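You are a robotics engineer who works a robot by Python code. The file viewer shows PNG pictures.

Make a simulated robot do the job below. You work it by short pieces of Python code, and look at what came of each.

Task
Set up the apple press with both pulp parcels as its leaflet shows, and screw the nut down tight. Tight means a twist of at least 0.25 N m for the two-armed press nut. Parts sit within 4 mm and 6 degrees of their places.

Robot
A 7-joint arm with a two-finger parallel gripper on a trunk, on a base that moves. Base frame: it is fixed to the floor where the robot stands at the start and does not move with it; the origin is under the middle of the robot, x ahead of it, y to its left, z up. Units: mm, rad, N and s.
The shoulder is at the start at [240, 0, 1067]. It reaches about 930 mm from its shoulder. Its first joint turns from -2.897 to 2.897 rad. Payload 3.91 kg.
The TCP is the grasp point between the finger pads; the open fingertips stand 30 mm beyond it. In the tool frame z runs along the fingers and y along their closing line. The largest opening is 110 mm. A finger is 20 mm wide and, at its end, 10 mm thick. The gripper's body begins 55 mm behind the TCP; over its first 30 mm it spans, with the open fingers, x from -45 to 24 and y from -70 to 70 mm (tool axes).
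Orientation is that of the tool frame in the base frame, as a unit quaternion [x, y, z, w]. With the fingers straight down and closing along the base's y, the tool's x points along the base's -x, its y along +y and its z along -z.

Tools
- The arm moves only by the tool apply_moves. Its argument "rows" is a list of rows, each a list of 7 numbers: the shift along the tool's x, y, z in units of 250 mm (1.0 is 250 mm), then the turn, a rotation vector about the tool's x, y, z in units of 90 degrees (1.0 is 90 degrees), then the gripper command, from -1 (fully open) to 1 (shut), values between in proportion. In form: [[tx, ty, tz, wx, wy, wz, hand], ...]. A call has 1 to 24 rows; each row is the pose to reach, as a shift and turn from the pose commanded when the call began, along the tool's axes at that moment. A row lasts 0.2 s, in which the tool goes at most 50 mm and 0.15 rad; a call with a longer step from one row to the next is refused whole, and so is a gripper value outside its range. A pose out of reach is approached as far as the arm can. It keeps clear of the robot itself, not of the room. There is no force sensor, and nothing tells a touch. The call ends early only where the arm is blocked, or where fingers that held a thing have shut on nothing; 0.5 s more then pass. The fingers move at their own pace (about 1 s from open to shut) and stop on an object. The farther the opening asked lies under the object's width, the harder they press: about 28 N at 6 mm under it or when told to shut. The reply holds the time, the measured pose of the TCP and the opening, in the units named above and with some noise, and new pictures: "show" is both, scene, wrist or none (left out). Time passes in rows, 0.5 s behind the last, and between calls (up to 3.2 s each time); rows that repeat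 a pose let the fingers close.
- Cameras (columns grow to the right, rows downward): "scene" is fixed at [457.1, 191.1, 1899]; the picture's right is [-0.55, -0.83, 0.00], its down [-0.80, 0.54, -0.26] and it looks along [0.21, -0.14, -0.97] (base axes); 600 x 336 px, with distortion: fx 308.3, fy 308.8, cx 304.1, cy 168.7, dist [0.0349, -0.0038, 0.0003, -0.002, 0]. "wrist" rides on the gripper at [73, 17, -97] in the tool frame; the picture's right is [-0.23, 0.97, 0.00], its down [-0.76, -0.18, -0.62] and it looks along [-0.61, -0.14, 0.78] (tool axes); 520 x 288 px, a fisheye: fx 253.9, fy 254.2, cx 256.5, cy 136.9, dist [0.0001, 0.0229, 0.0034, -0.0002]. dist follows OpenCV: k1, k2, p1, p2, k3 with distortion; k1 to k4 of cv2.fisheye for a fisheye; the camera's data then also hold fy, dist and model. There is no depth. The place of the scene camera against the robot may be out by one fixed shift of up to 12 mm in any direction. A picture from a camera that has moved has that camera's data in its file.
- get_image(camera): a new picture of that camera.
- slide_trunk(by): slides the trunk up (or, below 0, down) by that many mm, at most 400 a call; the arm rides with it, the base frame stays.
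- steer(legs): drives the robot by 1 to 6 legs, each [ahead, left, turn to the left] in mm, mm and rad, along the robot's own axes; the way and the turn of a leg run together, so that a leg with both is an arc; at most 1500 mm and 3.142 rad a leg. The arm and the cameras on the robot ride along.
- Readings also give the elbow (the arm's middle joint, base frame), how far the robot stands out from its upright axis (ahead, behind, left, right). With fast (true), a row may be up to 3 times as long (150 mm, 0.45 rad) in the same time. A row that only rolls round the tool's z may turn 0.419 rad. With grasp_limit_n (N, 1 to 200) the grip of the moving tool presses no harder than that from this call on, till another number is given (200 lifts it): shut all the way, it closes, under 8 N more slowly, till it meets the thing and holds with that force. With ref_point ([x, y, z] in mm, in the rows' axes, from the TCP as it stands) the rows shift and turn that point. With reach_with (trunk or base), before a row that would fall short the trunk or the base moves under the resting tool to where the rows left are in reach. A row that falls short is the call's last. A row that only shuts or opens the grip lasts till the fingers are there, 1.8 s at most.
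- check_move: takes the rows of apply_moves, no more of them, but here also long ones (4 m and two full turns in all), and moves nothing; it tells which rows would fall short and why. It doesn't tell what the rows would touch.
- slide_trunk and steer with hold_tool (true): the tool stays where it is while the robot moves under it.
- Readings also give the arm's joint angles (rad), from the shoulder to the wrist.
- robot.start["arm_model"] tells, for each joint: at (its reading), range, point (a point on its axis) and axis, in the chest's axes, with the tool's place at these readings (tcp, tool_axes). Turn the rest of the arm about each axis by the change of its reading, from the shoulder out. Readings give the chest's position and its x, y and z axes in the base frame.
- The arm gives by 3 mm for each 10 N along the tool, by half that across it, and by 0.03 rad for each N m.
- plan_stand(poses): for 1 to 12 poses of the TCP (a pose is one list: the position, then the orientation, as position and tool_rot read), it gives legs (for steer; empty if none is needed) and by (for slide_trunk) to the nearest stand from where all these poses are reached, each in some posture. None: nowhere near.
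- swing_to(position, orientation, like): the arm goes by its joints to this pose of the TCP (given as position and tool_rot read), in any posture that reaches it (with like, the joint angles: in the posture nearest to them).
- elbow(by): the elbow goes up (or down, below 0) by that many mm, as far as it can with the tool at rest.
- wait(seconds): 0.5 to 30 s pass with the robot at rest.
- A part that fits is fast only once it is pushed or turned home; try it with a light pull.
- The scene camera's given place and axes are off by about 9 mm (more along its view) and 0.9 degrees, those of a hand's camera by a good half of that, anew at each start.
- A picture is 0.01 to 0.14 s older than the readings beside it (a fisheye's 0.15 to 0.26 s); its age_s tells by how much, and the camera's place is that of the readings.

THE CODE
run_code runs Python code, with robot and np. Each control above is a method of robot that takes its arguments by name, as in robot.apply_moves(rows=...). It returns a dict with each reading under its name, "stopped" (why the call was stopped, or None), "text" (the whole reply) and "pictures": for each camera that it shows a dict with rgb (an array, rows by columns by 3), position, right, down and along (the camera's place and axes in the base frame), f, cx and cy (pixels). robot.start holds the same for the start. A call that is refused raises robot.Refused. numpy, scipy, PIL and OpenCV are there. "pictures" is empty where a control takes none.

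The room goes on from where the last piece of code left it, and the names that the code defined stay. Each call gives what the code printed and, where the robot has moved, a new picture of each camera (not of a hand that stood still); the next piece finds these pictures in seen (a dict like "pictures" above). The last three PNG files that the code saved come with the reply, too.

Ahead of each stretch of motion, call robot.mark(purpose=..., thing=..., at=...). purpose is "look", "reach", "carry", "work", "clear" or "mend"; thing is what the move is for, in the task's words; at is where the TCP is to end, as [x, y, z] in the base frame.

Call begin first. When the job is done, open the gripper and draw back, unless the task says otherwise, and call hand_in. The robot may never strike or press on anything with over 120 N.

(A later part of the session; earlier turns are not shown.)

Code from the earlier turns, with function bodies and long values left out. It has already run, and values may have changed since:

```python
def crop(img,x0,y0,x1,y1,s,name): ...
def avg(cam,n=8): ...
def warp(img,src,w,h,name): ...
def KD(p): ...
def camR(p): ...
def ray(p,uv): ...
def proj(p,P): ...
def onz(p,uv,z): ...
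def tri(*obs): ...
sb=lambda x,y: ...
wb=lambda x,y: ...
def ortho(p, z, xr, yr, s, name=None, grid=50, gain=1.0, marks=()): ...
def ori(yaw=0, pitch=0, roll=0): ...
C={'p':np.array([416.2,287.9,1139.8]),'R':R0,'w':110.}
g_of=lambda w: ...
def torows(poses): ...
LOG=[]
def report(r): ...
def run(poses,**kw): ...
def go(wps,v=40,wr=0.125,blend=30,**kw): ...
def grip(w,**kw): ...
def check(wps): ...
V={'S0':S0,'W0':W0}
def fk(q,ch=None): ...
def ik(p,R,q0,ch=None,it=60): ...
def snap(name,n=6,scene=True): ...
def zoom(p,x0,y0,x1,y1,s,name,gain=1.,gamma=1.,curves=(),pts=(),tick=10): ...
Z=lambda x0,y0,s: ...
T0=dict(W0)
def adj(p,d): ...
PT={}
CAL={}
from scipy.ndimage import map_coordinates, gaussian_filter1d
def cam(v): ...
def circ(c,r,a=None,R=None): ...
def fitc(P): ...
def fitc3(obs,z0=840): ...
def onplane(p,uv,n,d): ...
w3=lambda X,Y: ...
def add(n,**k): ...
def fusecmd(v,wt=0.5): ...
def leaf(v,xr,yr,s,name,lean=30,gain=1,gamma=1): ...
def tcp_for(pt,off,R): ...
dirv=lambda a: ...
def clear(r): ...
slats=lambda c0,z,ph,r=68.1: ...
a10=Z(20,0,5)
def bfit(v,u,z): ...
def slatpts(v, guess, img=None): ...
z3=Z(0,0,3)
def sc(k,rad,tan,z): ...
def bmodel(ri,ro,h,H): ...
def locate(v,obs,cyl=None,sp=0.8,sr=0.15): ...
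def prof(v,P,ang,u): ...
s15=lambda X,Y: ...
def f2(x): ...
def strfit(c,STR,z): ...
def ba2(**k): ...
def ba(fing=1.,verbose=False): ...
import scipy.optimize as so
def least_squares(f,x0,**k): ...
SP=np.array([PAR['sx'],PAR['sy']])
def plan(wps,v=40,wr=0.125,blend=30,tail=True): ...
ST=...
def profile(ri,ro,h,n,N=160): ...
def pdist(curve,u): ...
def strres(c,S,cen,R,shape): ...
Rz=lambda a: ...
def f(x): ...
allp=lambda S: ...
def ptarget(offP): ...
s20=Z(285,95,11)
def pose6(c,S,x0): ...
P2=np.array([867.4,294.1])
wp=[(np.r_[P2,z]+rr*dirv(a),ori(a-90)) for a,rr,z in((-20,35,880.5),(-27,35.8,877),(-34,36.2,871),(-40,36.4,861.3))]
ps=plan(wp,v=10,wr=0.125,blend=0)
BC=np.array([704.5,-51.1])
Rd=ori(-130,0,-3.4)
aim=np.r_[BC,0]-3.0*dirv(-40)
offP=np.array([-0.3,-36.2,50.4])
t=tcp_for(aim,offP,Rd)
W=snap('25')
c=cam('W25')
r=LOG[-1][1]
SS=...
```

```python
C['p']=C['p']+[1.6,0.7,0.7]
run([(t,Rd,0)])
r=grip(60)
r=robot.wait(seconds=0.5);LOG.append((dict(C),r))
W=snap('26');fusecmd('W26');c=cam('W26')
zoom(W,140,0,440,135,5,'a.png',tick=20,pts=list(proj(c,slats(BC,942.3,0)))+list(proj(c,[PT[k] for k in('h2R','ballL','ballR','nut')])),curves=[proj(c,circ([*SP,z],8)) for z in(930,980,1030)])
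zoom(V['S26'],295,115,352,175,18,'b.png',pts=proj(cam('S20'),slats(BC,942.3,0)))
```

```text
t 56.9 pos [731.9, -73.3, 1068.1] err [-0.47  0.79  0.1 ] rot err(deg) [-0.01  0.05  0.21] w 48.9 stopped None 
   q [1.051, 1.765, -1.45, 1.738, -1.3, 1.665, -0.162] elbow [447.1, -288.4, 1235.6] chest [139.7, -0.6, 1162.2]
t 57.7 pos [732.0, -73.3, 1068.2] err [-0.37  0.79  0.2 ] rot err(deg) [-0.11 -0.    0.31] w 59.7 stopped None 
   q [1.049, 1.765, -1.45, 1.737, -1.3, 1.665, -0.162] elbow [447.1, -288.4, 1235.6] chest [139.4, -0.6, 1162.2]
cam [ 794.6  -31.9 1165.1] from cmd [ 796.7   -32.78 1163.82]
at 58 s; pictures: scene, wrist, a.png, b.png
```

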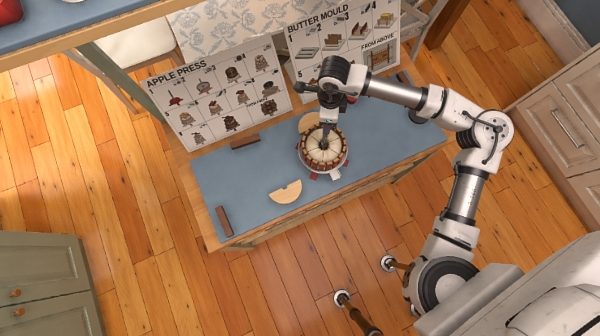

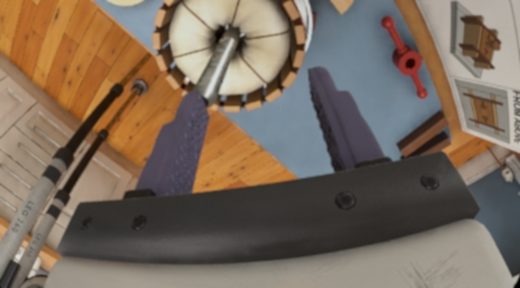

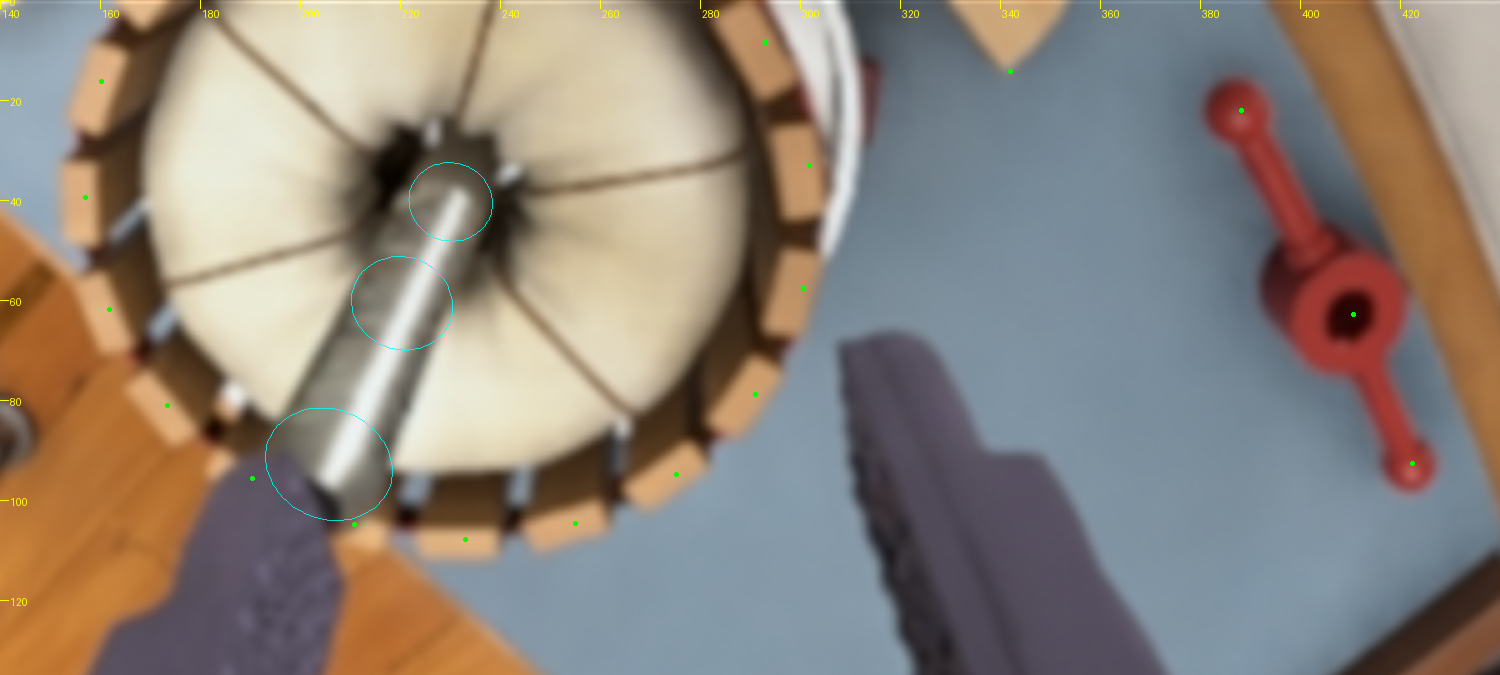

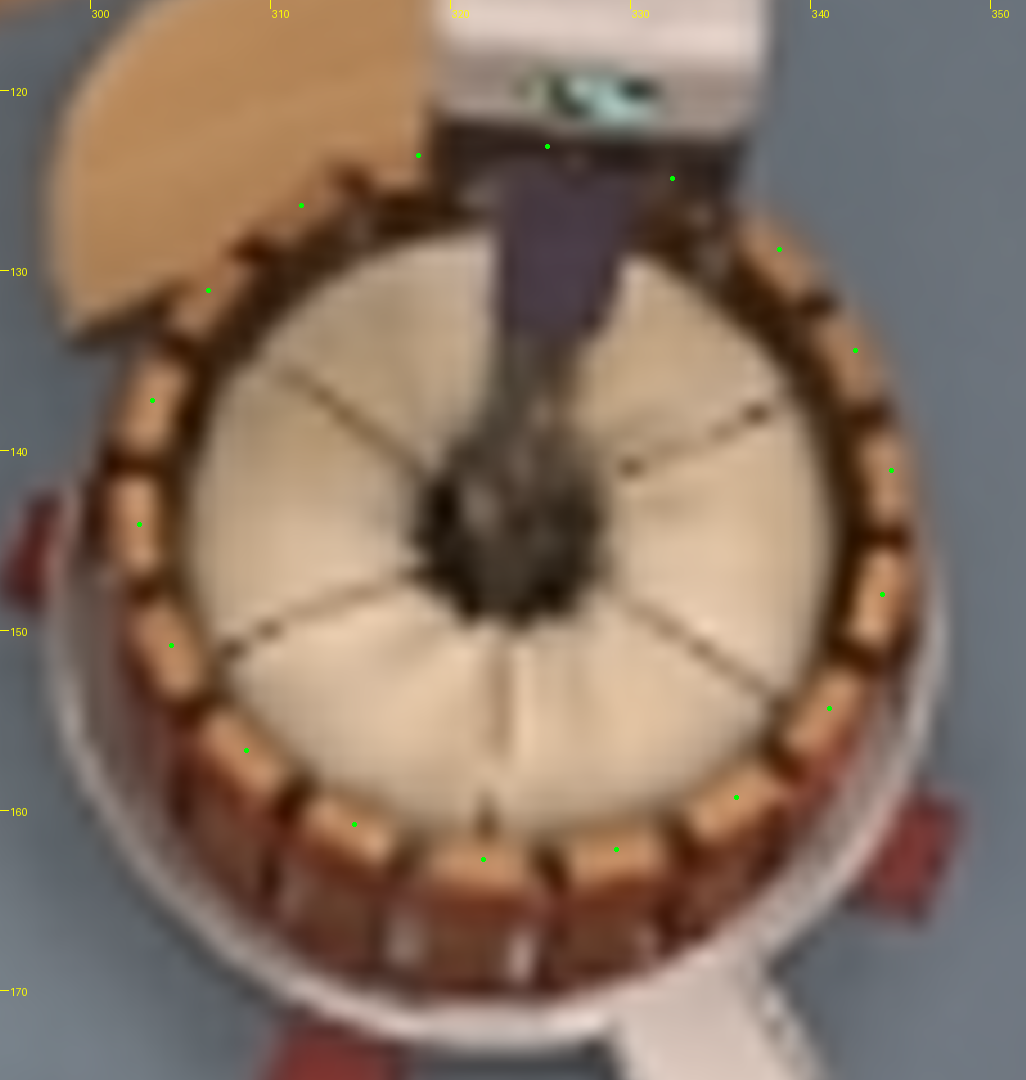

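```python
a26=Z(140,0,5);s26=Z(295,115,18)
mid=lambda a,b:tuple((np.array(a26(*a))+a26(*b))/2)
locate('W26',[('h2R',a26(1005,75)),('ballL',a26(1237,110)),('nut',a26(1349,316)),('ballR',a26(1409,465))],cyl=[mid((335,322),(430,365)),mid((295,392),(400,440))])
bk26=[a26(*a) for a in[(96,88),(81,203),(104,313),(162,408),(458,544),(567,527),(666,478),(745,397),(793,293),(798,171),(757,48)]]
bx=bfit('W26',bk26,942.3)
S26={80.5:[a26(485,20),a26(465,95)],-39.5:[a26(560,187),a26(690,168)],-99.5:[a26(525,305),a26(600,385)],-159.5:[a26(320,245),a26(205,277)],139.5:[a26(340,132),a26(250,55)]}
S26={20.5:S26[80.5],80.5:S26[139.5],139.5:S26[-159.5],-39.5:S26[-39.5],-99.5:S26[-99.5]}
SS26={20.5:[s26(300,385),s26(390,447)],-99.5:[s26(632,467),s26(757,413)],-159.5:[s26(650,615),s26(740,675)],139.5:[s26(500,690),s26(489,810)],80.5:[s26(360,590),s26(270,630)]}
for zz in(926,929,932): print(zz,strfit(cam('W26'),S26,zz),strfit(cam('S26'),SS26,zz))
bkS26=[s26(*a) for a in[(152,403),(135,525),(170,647),(245,750),(352,825),(482,862),(615,852),(735,798),(827,710),(880,597),(889,475),(853,352)]];bfit('S26',bkS26,942.3)
out26=[a26(*a) for a in[(143,180),(165,280),(225,375),(420,471),(520,466),(620,420),(715,315),(747,200)]]
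for zz in(918,922,926): print(zz,fitc(onz(cam('W26'),out26,zz)))
# half plate 2 outline from W15/W7
h15=[z3(*a) for a in[(950,56),(1020,83),(1080,143),(1111,240),(1090,325),(1030,395),(950,437)]];h7=[z3(*a) for a in[(900,8),(990,37),(1070,100),(1126,230),(1100,335),(1030,412),(940,459)]]
print(fitc(onz(cam('W15'),h15,828.5)),fitc(onz(cam('W7'),h7,828.5)),PT['h2L'],PT['h2R'],(PT['h2L']+PT['h2R'])/2,np.linalg.norm(PT['h2L']-PT['h2R']))
print('notch',fitc(onz(cam('W7'),[z3(*a) for a in[(872,232),(900,240),(918,270),(910,298),(886,315)]],828.5)))
print(PT['h1L'],PT['h1R'],np.linalg.norm(PT['h1L']-PT['h1R']),fitc(onz(cam('W11'),[a10(*a) for a in[(500,420),(455,482),(432,580),(450,690),(500,765),(580,812)]],828.5)))
```

```text
W26 tcp [ 731.81  -73.46 1068.75] tcp-cmd [-0.55  0.64  0.75] rot-cmd [-0.05 -0.08  0.19] res [ 0.45 -0.45  0.24  0.66  0.37 -0.06 -0.16 -0.25  0.33 -0.2  -0.48  0.35  0.59  0.35 -0.48  0.24]
free [703.62 -50.75  67.83   0.18] -0.125723609328592
x,y,phase,z [703.34 -50.76  -0.12 941.61] 0.14739340457612757
926 [700.44 -50.85   0.87   0.46] [704.94 -51.67   0.45   0.4 ]
929 [701.6  -50.64   0.87   0.46] [704.18 -50.92   0.45   0.4 ]
932 [702.77 -50.43   0.87   0.45] [703.42 -50.18   0.45   0.4 ]
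free [704.38 -50.59  67.98   0.19] -0.07836404093014576
x,y,phase,z [704.58 -50.82  -0.09 941.53] 0.05912186468541496
918 [699.42 -50.47  61.65   0.46]
922 [700.94 -50.21  60.64   0.45]
926 [702.46 -49.95  59.62   0.44]
[802.45 -86.7   61.55   0.2 ] [803.14 -87.71  60.76   0.54] [813.76 -26.68 828.33] [ 794.59 -147.68  828.35] [804.18 -87.18 828.34] 122.51494959457308
notch [802.92 -87.06  11.33   0.05]
[688.46 188.86 828.53] [671.4   66.31 828.71] 123.731061723111 [678.48 127.55  61.54   0.41]
at 58 s; pictures: none, as the robot has not moved
```

```python
TC=adj(T0,CAL['W']);z=Z(330,40,6)
print('carrier',onplane(TC,[z(740,622),z(826,745),z(820,785),z(903,945)],[0,1,0],70))
print('finger root',onplane(TC,[z(697,620)],[1,0,0],10))
# far half plate: frame = arc centre, direction of arc apex
H2=np.array([802.9,-87.1]);e=PT['h2L']-PT['h2R'];A2=np.degrees(np.arctan2(e[1],e[0]))-90
H1=np.array([680.2,127.4]);e=PT['h1L']-PT['h1R'];A1=np.degrees(np.arctan2(e[1],e[0]))-90;print(A2,A1)
Rh=ori(A2-90);t=np.r_[H2,828.5-8.5+30]+31*dirv(A2)-22*dirv(A2+90);print(t)
for p in([10,-34-15,0],[10,-34-10,30],[24,-53,-55],[16,-34-16,-50]): print(p,np.linalg.norm((t+Rh.apply(p))[:2]-SP))
r=check([((780,-95,1078),ori(-120)),(t+[4,-2,190],Rh),(t,Rh)])
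```

```text
carrier [[ 11.    70.   -42.51]
 [ 10.74  70.   -51.94]
 [  8.55  70.   -52.76]
 [  7.18  70.   -62.53]]
finger root [[ 10.    68.31 -40.77]]
-9.002518892885163 -7.927046360372401
[ 830.08 -113.68  850.  ]
[10, -49, 0] 89.13040262499588
[10, -44, 30] 93.80725960943062
[24, -53, -55] 81.15615947373593
[16, -50, -50] 86.1804209064516
every row is in reach
at 58 s; pictures: scene, wrist
```

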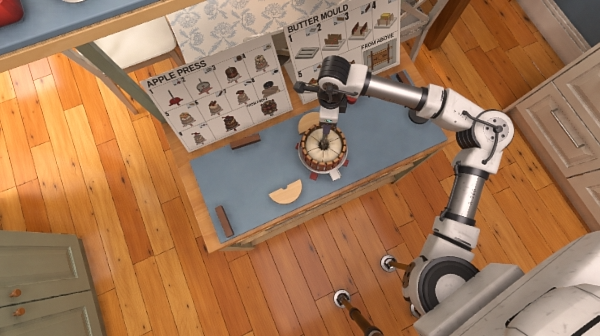

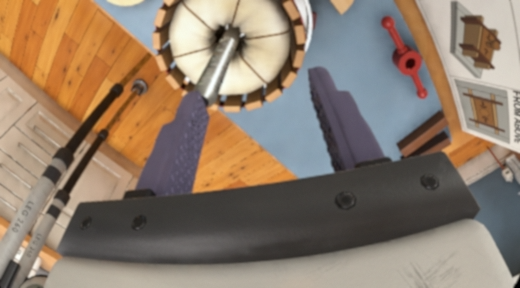

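```python
C['p']=C['p']+[-0.2,0.6,0.5]
t=t+0.6*dirv(A2)
robot.mark(purpose='reach',thing='far half of the press plate',at=list(map(float,t)))
ps=plan([((785,-98,1078),ori(-118),66),(t+[16,-8,165],Rh,66),(t+[3,-1,75],Rh,66),(t,Rh,66,22)],v=36,blend=25)
r=run(ps+[(ps[-1][0],ps[-1][1],0)]);clear(r)
W=snap('27');fusecmd('W27');c=cam('W27')
def hp(cen,ang,z):
    a=np.linspace(-88.8,88.8,40);b=np.linspace(83.4,-83.4,15)
    P=np.r_[circ([*cen[:2],z],61.5,a+ang),circ([*cen[:2],z],11.3,b+ang)];return np.r_[P,P[:1]]
zoom(W,0,0,520,220,3,'a.png',tick=20,curves=[proj(c,hp(H2,A2,828.5))],pts=proj(c,[PT['butBL'],PT['leafBR'],PT['ballL']]))
```

```text
t 62.1 pos [830.4, -114.4, 849.6] err [-0.27 -0.63 -0.4 ] rot err(deg) [ 0.01  0.16 -0.17] w 57.6 stopped None 
   q [0.857, 1.466, -1.723, 1.326, -1.635, 1.4, -0.929] elbow [499.5, -245.9, 1118.7] chest [139.4, -0.6, 1162.2]
forearm axis to spindle top 110.35877365720906 [ 44.33 -95.12  34.14] wrist [ 830.98 -114.45 1054.6 ]
cam [859.  -45.3 946.1] from cmd [858.88 -44.33 947.  ]
at 62 s; pictures: scene, wrist, a.png
```

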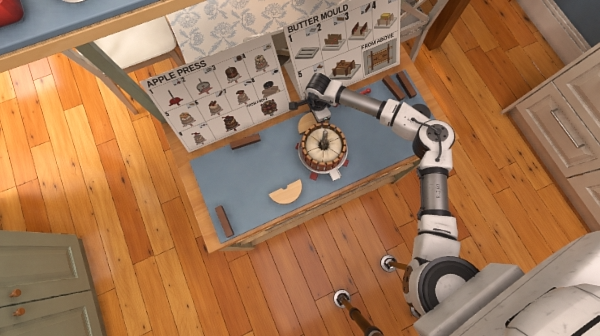

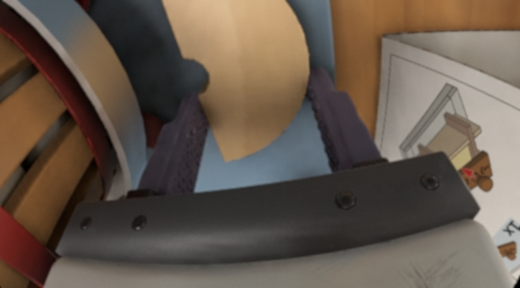

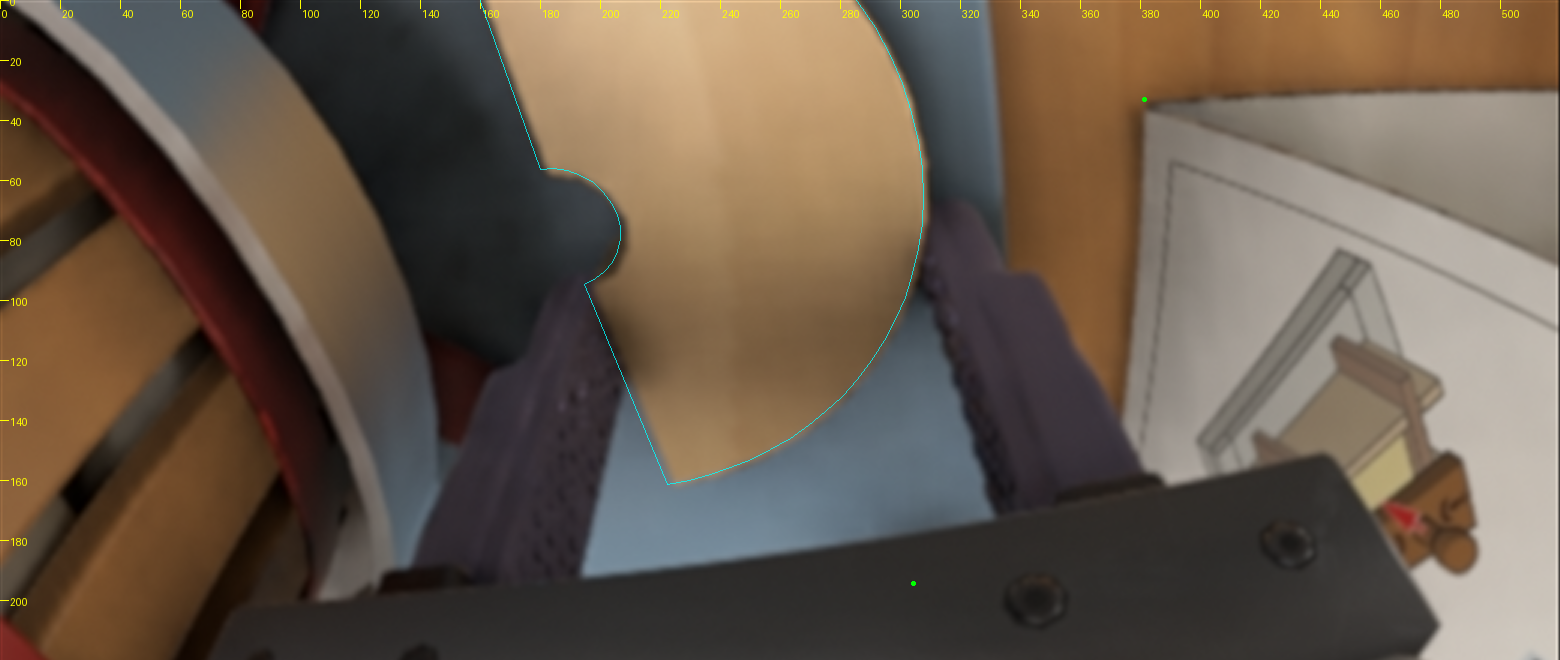

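```python
def edges(img,uv,nrm,w=4,ch=None):
    ts=np.arange(-w-2,w+2.01,0.25);P=uv[:,None]+ts[None,:,None]*nrm[:,None]
    I=np.stack([map_coordinates(img[...,k],[P[...,1],P[...,0]],order=1,mode='nearest') for k in range(3)],-1)
    G=gaussian_filter1d(I,3,axis=1,order=1);G=np.linalg.norm(G,axis=2) if ch is None else np.abs(G@ch);G[:,np.abs(ts)>w]=0
    i=G.argmax(1);return uv+ts[i][:,None]*nrm,G.max(1)*4
def efit(c,img,model,x0,sd,w=4,minG=3,name=None,ch=None):
    """model(x)-> (points Nx3, tangents Nx3)"""
    x=np.array(x0,float)
    for it in range(3):
        P,T=model(x);uv=proj(c,P);d=proj(c,P+0.1*T)-uv;d/=np.linalg.norm(d,axis=1)[:,None];n=np.c_[-d[:,1],d[:,0]]
        E,G=edges(img,uv,n,w if it==0 else min(w,2),ch);m=(G>minG)&(uv[:,1]>2)&(uv[:,0]>2)&(uv[:,0]<img.shape[1]-3)
        s=so.least_squares(lambda y:np.r_[((proj(c,model(y)[0])-E)*n).sum(1)[m]/0.7,(y-x0)/np.array(sd)],x,loss='cauchy');x=s.x
    print('efit',x,'n',m.sum(),'rms px',round(float(np.median(np.abs(s.fun[:m.sum()]))*0.7*1.48),2));return x,E[m]
def hpm(cen,ang,z,parts,flip=1):
    # ang: direction of the arc's apex; s along ang+90
    P=[];T=[];u=dirv(ang);v=dirv(ang+90);c0=np.r_[cen[:2],z]
    for kind,a,b,n in parts:
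        for q in np.linspace(a,b,n):
            if kind=='e': P.append(c0+1.5*u+q*v);T.append(v)
            else: P.append(c0+(61.3 if kind=='a' else 11.4)*dirv(ang+q));T.append(dirv(ang+q+90))
    return np.array(P),np.array(T)
PARTS=[('e',-40,-14,8),('e',36,58,8),('a',-30,-2,8),('a',25,85,14),('n',-70,50,8)]
x,E=efit(TC,V['W27']['rgb'],lambda x:hpm(x[:2],x[2],x[3],PARTS),[22.5,-30.2,90,21.3],[5,5,5,0.4],ch=np.array([1,0,-1.]));HH=x
Rh=ori(-100+(x[2]-90));offH=np.r_[x[:2],0];aim=np.r_[SP,0]-1.4*dirv(-10)
t=tcp_for(aim,offH,Rh);t[2]=984;print(t)
robot.mark(purpose='carry',thing='far half of the press plate onto the parcels',at=list(map(float,t)))
r=go([(C['p']+[2,0,35],None,None,16),(C['p']+[2,4,150],Rh),(t+45*dirv(-10)+[0,0,18],Rh),(t+12*dirv(-10)+[0,0,10],Rh,None,20)],v=32,blend=18)
W=snap('28');fusecmd('W28');c=cam('W28')
zoom(W,60,0,400,200,4.5,'a.png',tick=20,pts=list(E)+list(proj(c,slats([704,-50.8],942,0))),curves=[proj(c,circ([*SP,z],8)) for z in(935,975,1015)])
```

```text
efit [ 21.96 -30.78  89.52  21.07] n 44 rms px 0.02
[731.17 -78.15 984.  ]
t 65.0 pos [742.8, -81.9, 993.5] err [-0.19 -1.67 -0.5 ] rot err(deg) [-0.09 -0.07  0.18] w 57.6 stopped None 
   q [1.051, 1.66, -1.548, 1.775, -1.48, 1.574, -0.665] elbow [449.4, -291.3, 1192.1] chest [139.5, -0.6, 1161.9]
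cam [ 772.1  -11.3 1089.3] from cmd [ 772.98  -11.54 1091.  ]
at 65 s; pictures: scene, wrist, a.png
```

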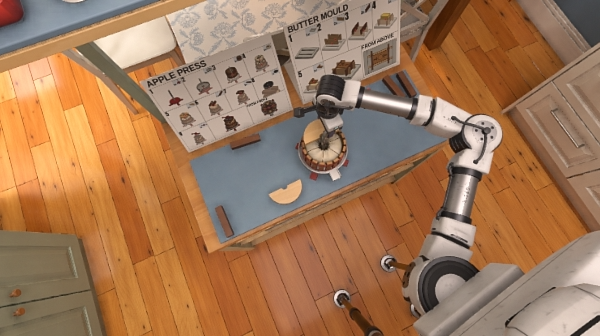

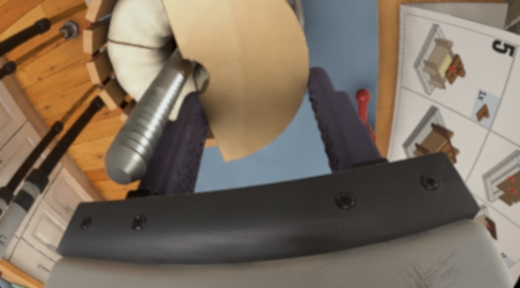

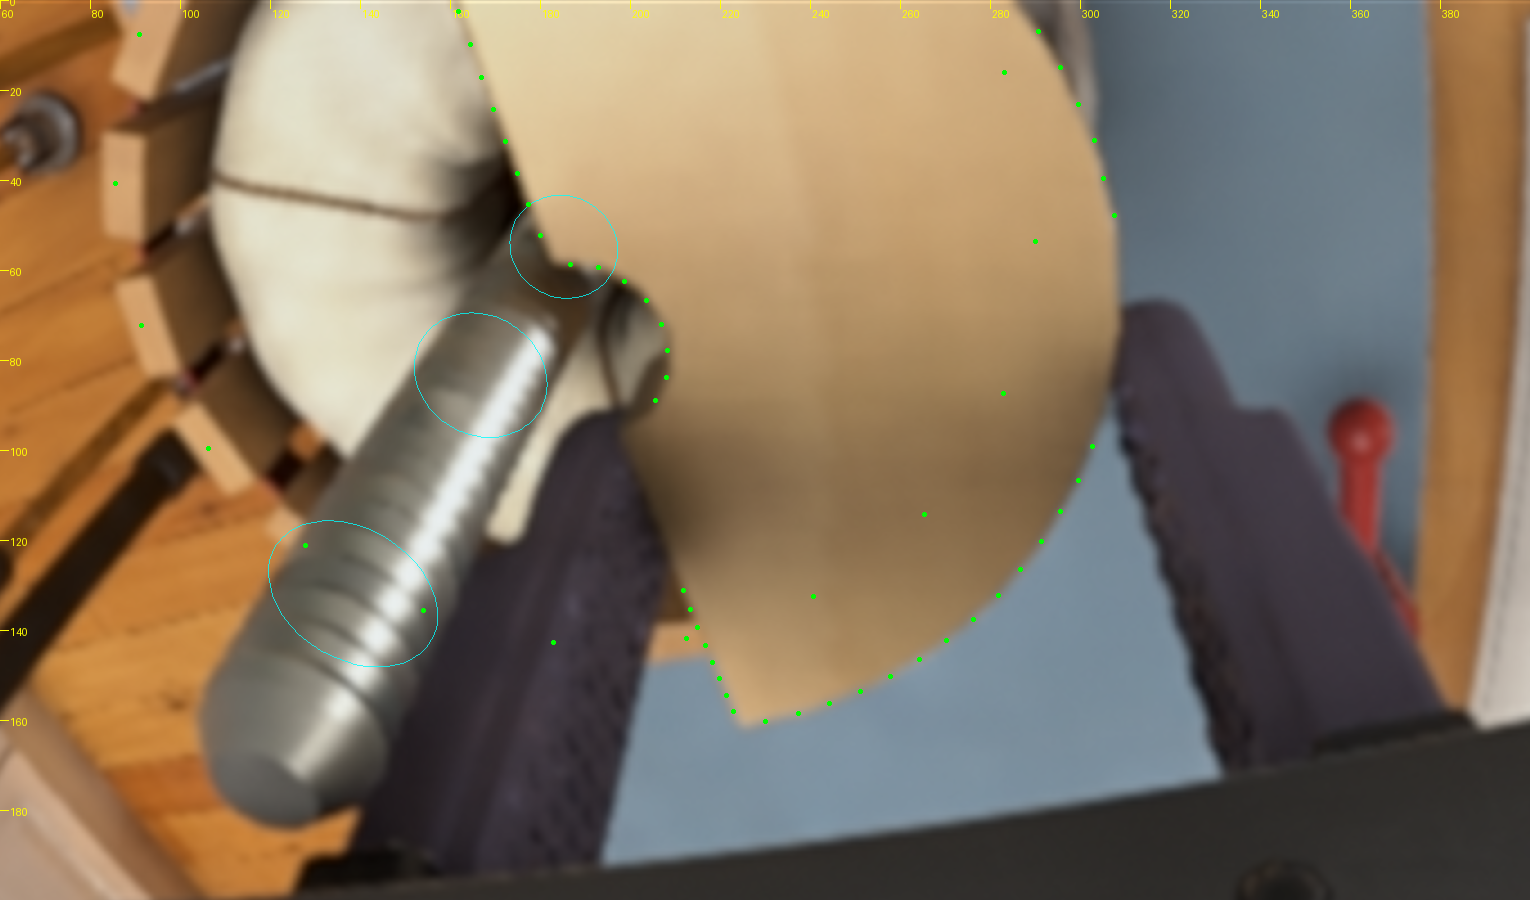

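```python
a28=Z(60,0,4.5)
def spindle_edges(v,zs=np.linspace(965,1024,12),w=3):
    c=cam(v);e=SP-c['position'][:2];D=np.linalg.norm(e);e/=D;n=np.array([-e[1],e[0]]);out=[]
    for sg in(1,-1):
        P=np.array([[*(SP+sg*8*n*np.sqrt(1-64/D**2)-64/D*e),z] for z in zs]);uv=proj(c,P);d=proj(c,P+[0,0,.1])-uv;d/=np.linalg.norm(d,axis=1)[:,None]
        E,G=edges(V[v]['rgb'],uv,np.c_[-d[:,1],d[:,0]],w);dd=ray(c,E)[:,:2];dd/=np.linalg.norm(dd,axis=1)[:,None];out.append((dd@n)*D)
    print('spindle edges',np.median(out[0]),np.median(out[1]),'spread',np.std(out[0]),np.std(out[1]),'-> lateral offset',(np.median(out[0])+np.median(out[1]))/2,'along',n)
locate('W28',[('ballL',a28(1360,433)),('butBL',(398.3,5.3))])
spindle_edges('W28')
for zz in(1035,1037,1039): print(zz,onz(cam('W28'),a28(268,792),zz),fitc(onz(cam('W28'),[a28(*a) for a in[(217,775),(240,757),(285,767),(320,805),(290,828),(245,813)]],zz)))
print('basket',onz(cam('W28'),[a28(*a) for a in[(143,40),(121,187),(146,327),(212,448)]],941.8)[:,:2]-slats([0,0],0,0)[[7,8,9,10],:2])
print('string',onplane(cam('W28'),[a28(260,190),a28(400,214)],dirv(140.3+90),dirv(140.3+90)[:2]@[703.6,-50.5]))
```

```text
W28 tcp [743.31 -80.25 993.05] tcp-cmd [ 0.32 -0.02 -0.95] rot-cmd [ 0.07 -0.23  0.24] res [-0.51  0.8   0.93 -1.49  0.13 -0.47 -0.9   0.79  0.56 -0.12]
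spindle edges 7.999999999999965 -7.361374547222233 spread 0.4376276349191764 0.11289054231829145 -> lateral offset 0.319312726388866 along [ 0.48 -0.88]
1035 [[ 704.73  -52.98 1035.  ]] [704.64 -53.09   4.18   0.15]
1037 [[ 707.28  -51.54 1037.  ]] [707.2  -51.65   4.02   0.15]
1039 [[ 709.83  -50.1  1039.  ]] [709.75 -50.21   3.86   0.14]
basket [[722.41 -35.69]
 [716.78 -30.54]
 [709.15 -27.42]
 [701.1  -27.09]]
string [[667.18 -20.27 932.18]
 [685.   -35.06 930.87]]
at 65 s; pictures: none, as the robot has not moved
```

```python
print('basket',onz(cam('W28'),[a28(*a) for a in[(143,40),(121,187),(146,327),(212,448)]],941.8)[:,:2]-slats([0,0],0,0)[[6,7,8,9],:2])
C['p']=C['p']+[0.2,0,0]
r=go([(t+[0,0,5],None),(t+[0,0,0.2],None)],v=8,blend=3)
r=grip(67)
W=snap('29');fusecmd('W29');c=cam('W29')
zoom(W,60,0,400,200,4.5,'a.png',tick=20,pts=list(proj(c,slats([704,-50.8],942,0))),curves=[proj(c,hp(aim,-10,949.2))])
zoom(V['S29'],295,115,352,175,14,'b.png',curves=[proj(cam('S29'),hp(aim,-10,949.2))])
```

```text
basket [[704.29 -50.89]
 [704.95 -51.02]
 [705.04 -50.71]
 [705.2  -50.39]]
t 66.2 pos [729.5, -79.0, 983.2] err [-1.67 -0.85 -1.  ] rot err(deg) [-0.09 -0.07  0.18] w 57.6 stopped None 
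   q [1.073, 1.651, -1.56, 1.826, -1.492, 1.56, -0.639] elbow [445.7, -300.8, 1191.9] chest [139.5, -0.6, 1161.9]
t 67.0 pos [729.4, -79.0, 983.0] err [-1.77 -0.85 -1.2 ] rot err(deg) [-0.09 -0.07  0.18] w 66.9 stopped None 
   q [1.073, 1.651, -1.56, 1.826, -1.494, 1.56, -0.639] elbow [445.7, -300.8, 1191.9] chest [139.4, -0.6, 1161.9]
cam [ 759.    -9.  1080.5] from cmd [ 761.16   -9.46 1081.2 ]
at 67 s; pictures: scene, wrist, a.png, b.png
```

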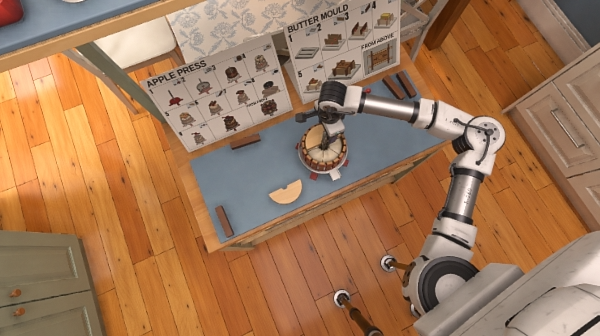

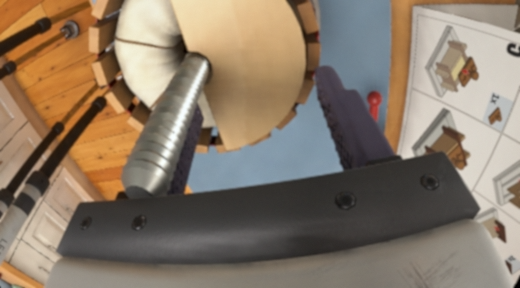

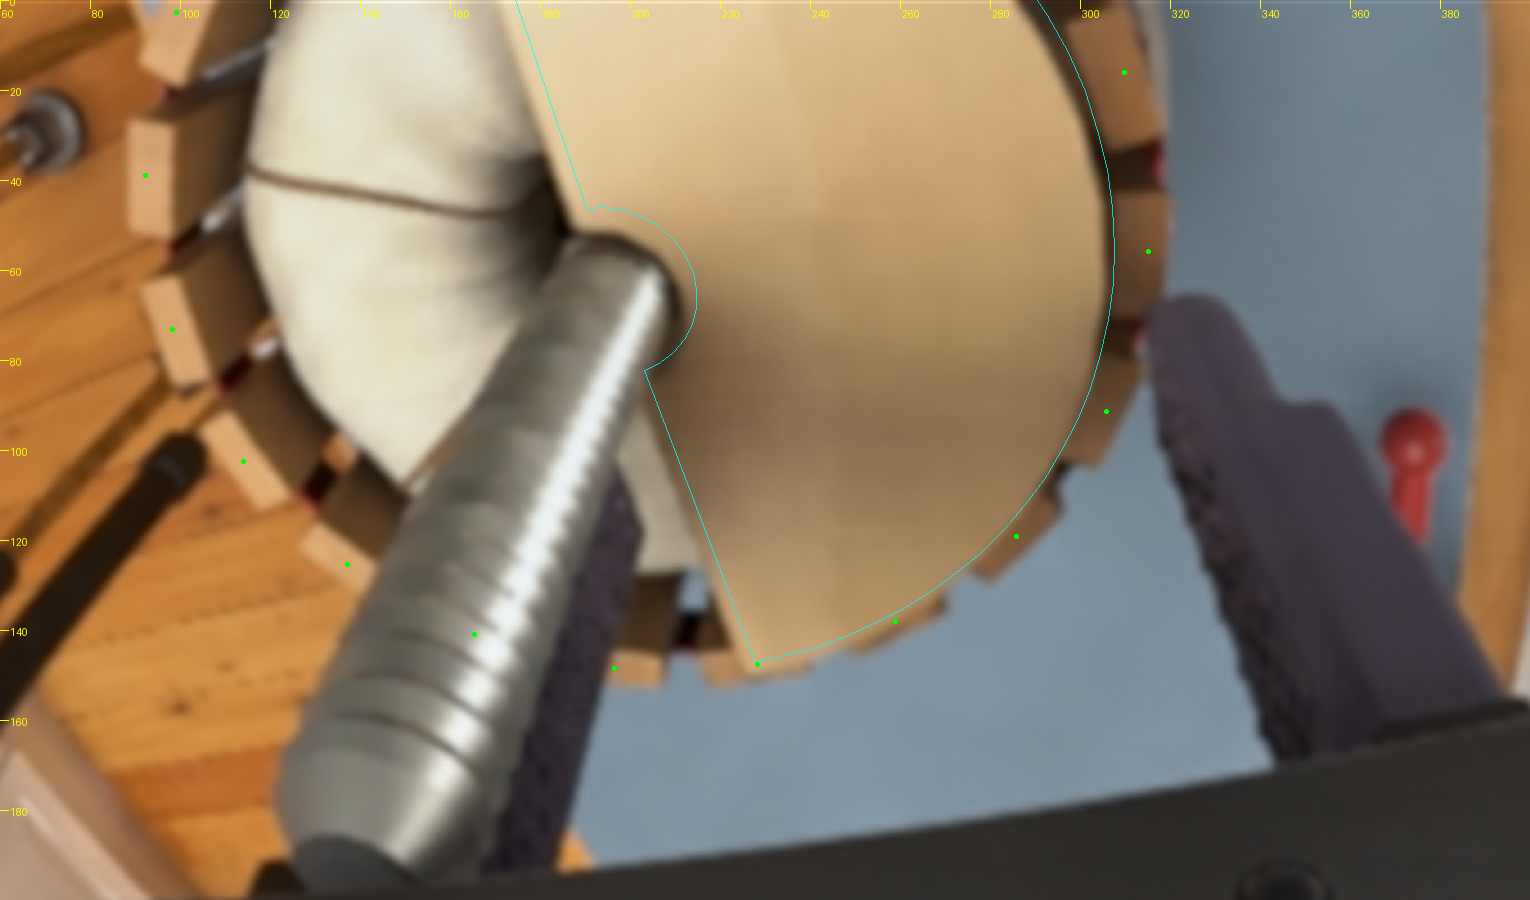

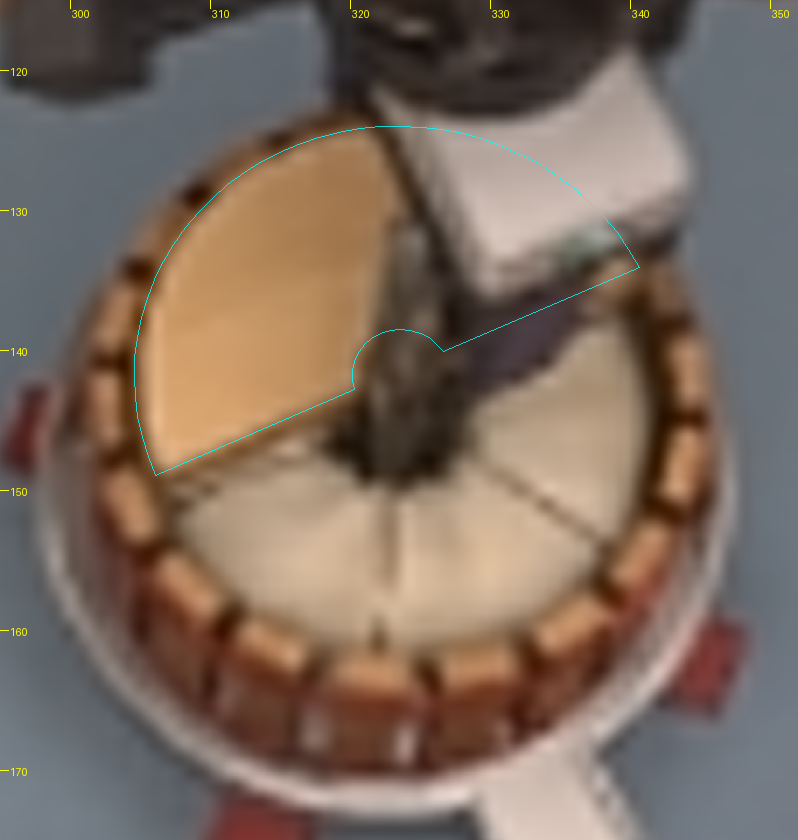

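```python
FULL=[('e',-58,-14,10),('e',14,58,10),('a',-85,85,30)]
for v in('W11','S15'): x,E=efit(cam(v),V[v]['rgb'],lambda x:hpm(x[:2],x[2],828.5,FULL),[680.5,127.4,172],[5,5,5],w=2,ch=np.array([1,0.3,0]))
x,E=efit(cam('W29'),V['W29']['rgb'],lambda x:hpm(x[:2],x[2],x[3],[('e',14,35,8),('e',-58,-25,8),('a',-85,25,25),('n',-10,70,6)]),[703.5,-52.5,-10,949.2],[5,5,5,5],w=3)
H1=np.array([680.6,127.5]);Rh=ori(-98);t=np.r_[H1,850]+30.4*dirv(172)-22*dirv(82)
wp=[((729,-83,1000),None,67),((630,-78,1005),Rh,70),((628,20,1000),Rh,74),(t+[0,0,70],Rh,74),(t,Rh,72,22)]
r=check([(w[0],w[1] or C['R']) if w[1] is None else (w[0],w[1]) for w in wp])
```

```text
efit [679.78 127.78 171.7 ] n 50 rms px 0.37
efit [681.95 127.59 171.87] n 50 rms px 0.05
efit [703.05 -51.86 -10.16 951.13] n 46 rms px 0.42
every row is in reach
at 67 s; pictures: scene, wrist
```

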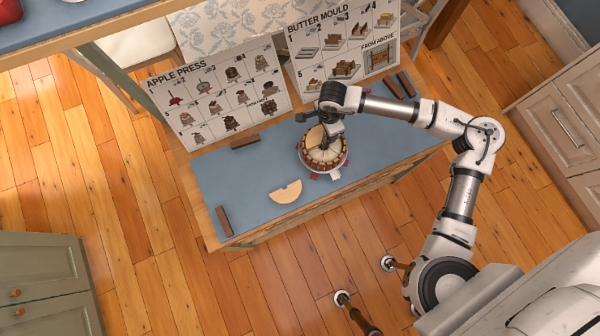

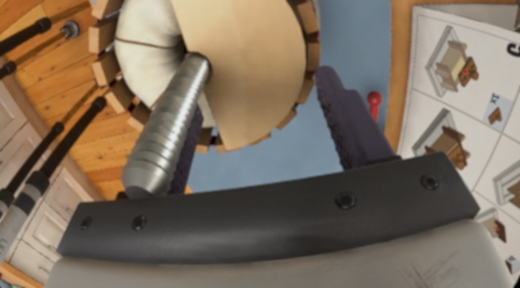

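```python
C['p']=C['p']+[-0.7,-0.4,-0.7]
robot.mark(purpose='reach',thing='near half of the press plate',at=list(map(float,t)))
wp=[((729,-86,1001),None,67,18)]+wp[1:]
ps=plan(wp,v=38,blend=22)
r=run(ps+[(ps[-1][0],ps[-1][1],0)]);clear(r)
W=snap('30');fusecmd('W30');c=cam('W30')
x,E=efit(TC,W['rgb'],lambda x:hpm(x[:2],x[2],x[3],[('e',14,40,8),('e',-58,-14,10),('a',0,35,8),('a',-85,-50,8),('n',0,70,6)]),[22,30.4,-90,21.1],[5,5,5,0.4],ch=np.array([1,0.3,0]));HH=x
zoom(W,60,0,400,200,4.5,'a.png',tick=20,curves=[proj(TC,hp(x[:2],x[2],x[3]))],pts=E)
```

```text
t 71.4 pos [646.7, 108.1, 851.3] err [-0.73 -1.84  1.3 ] rot err(deg) [ 0.08 -0.09  0.13] w 57.1 stopped None 
   q [0.763, 1.506, -1.819, 2.051, -1.744, 1.381, -0.12] elbow [522.8, -224.9, 1129.3] chest [140.9, -0.4, 1160.2]
forearm axis to spindle top 120.51351778523753 [-101.32   47.46   44.78] wrist [ 646.39  107.83 1056.3 ]
cam [673.9 179.3 948. ] from cmd [674.43 179.87 947.  ]
efit [ 22.87  30.55 -89.34  22.74] n 34 rms px 0.39
at 71 s; pictures: scene, wrist, a.png
```

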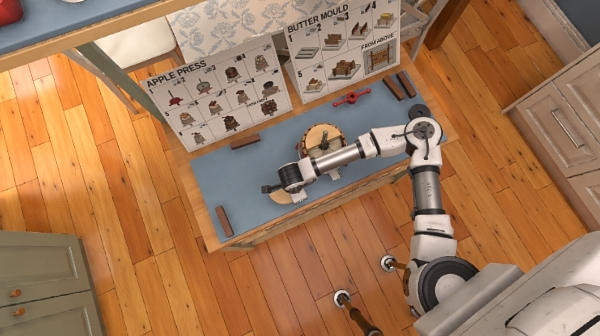

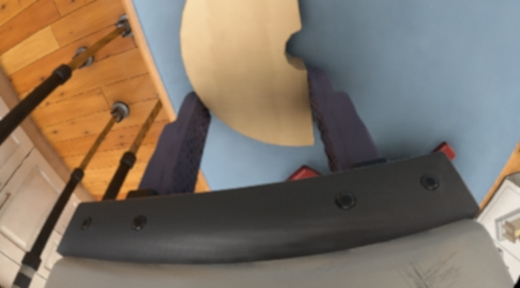

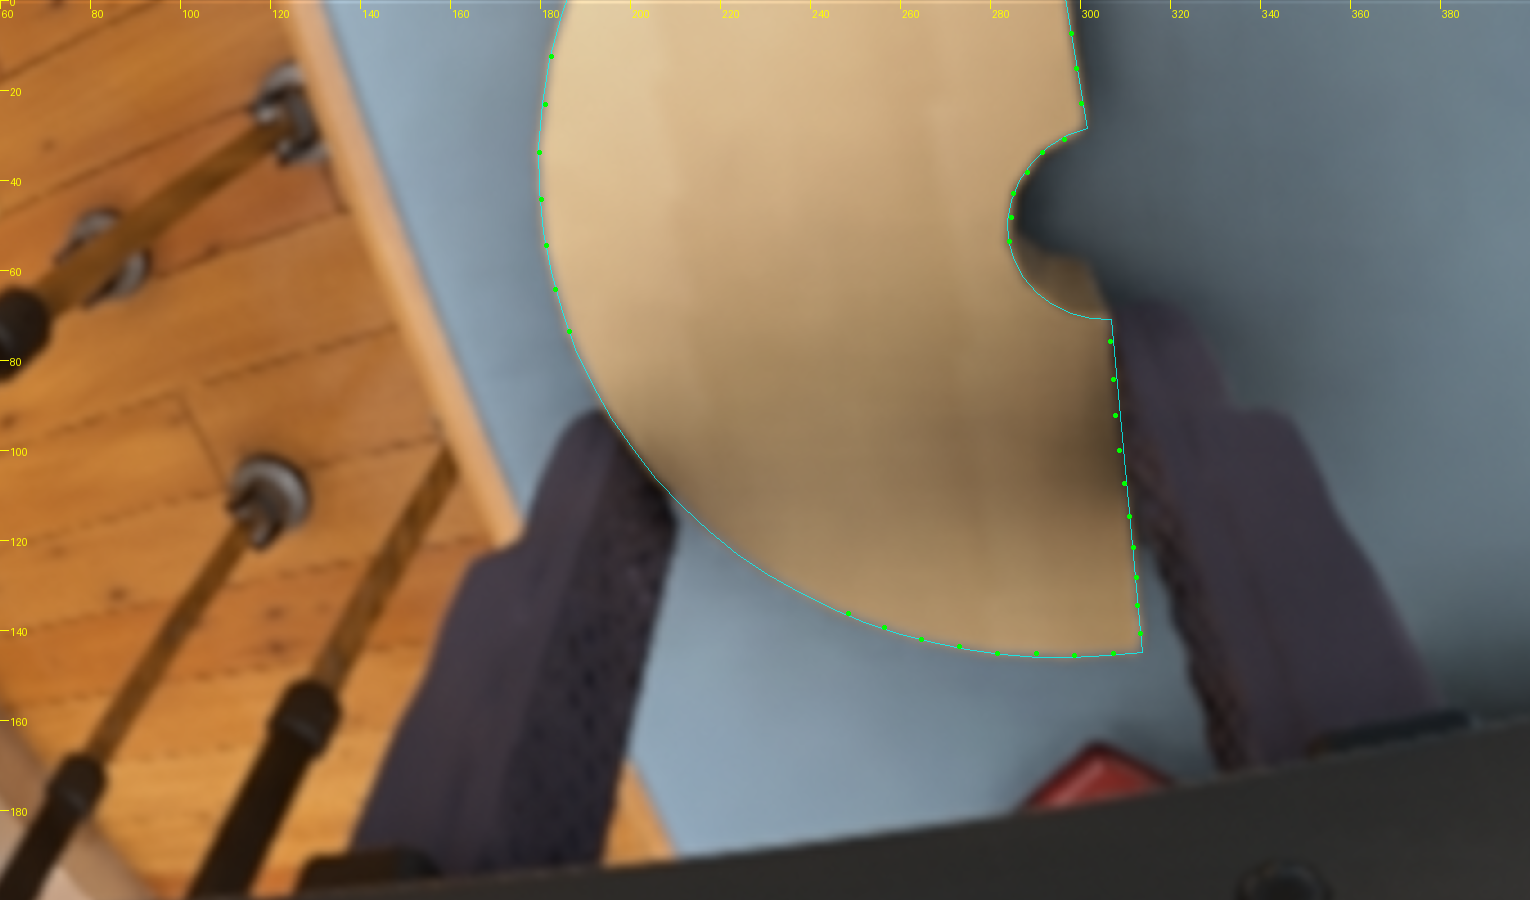

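```python
Rh=ori(-99.7);offH=np.r_[HH[:2],0];t=tcp_for(np.r_[SP,0],offH,Rh);t[2]=984;print(t);EH=E
robot.mark(purpose='carry',thing='near half of the press plate onto the parcels',at=list(map(float,t)))
r=go([(C['p']+[0,0,35],None,None,16),((640,95,985),Rh),((622,5,1004),Rh),(t-62*dirv(-10)+[0,0,18],Rh),(t-13*dirv(-10)+[0,0,8],Rh,None,20)],v=34,blend=18)
W=snap('31');fusecmd('W31');c=cam('W31')
x,E=efit(c,W['rgb'],lambda x:hpm(x[:2],x[2],x[3],[('e',20,35,4),('a',-10,30,12)]),[703,-51.9,-10,949.2],[5,5,.5,.3],w=3)
spindle_edges('W31')
zoom(W,160,0,460,200,5,'a.png',tick=20,pts=list(EH)+list(proj(c,slats([704,-50.8],942,0))),curves=[proj(c,circ([*SP,z],8)) for z in(935,975,1015)]+[proj(c,hp([703.05,-51.9],-10,949.2)),proj(c,circ([*SP,1036.5],4))])
zoom(V['S31'],295,115,352,175,14,'b.png',curves=[proj(cam('S29'),hp([703.05,-51.9],-10,949.2))])
```

```text
[672.3  -68.59 984.  ]
t 74.7 pos [660.0, -66.9, 993.1] err [ 0.5  -0.57  1.1 ] rot err(deg) [ 0.07 -0.09  0.29] w 57.1 stopped None 
   q [1.203, 1.646, -1.517, 2.079, -1.48, 1.58, -0.527] elbow [400.9, -321.7, 1187.7] chest [139.7, 0.2, 1161.2]
cam [ 688.2    2.6 1087.6] from cmd [ 688.56    2.76 1089.  ]
efit [702.9  -50.7   -9.95 949.22] n 2 rms px 1.8
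spindle edges 8.560327959669767 -7.075761378010929 spread 0.9669332284801092 0.9009509208536884 -> lateral offset 0.7422832908294188 along [0.93 0.37]
at 75 s; pictures: scene, wrist, a.png, b.png
```

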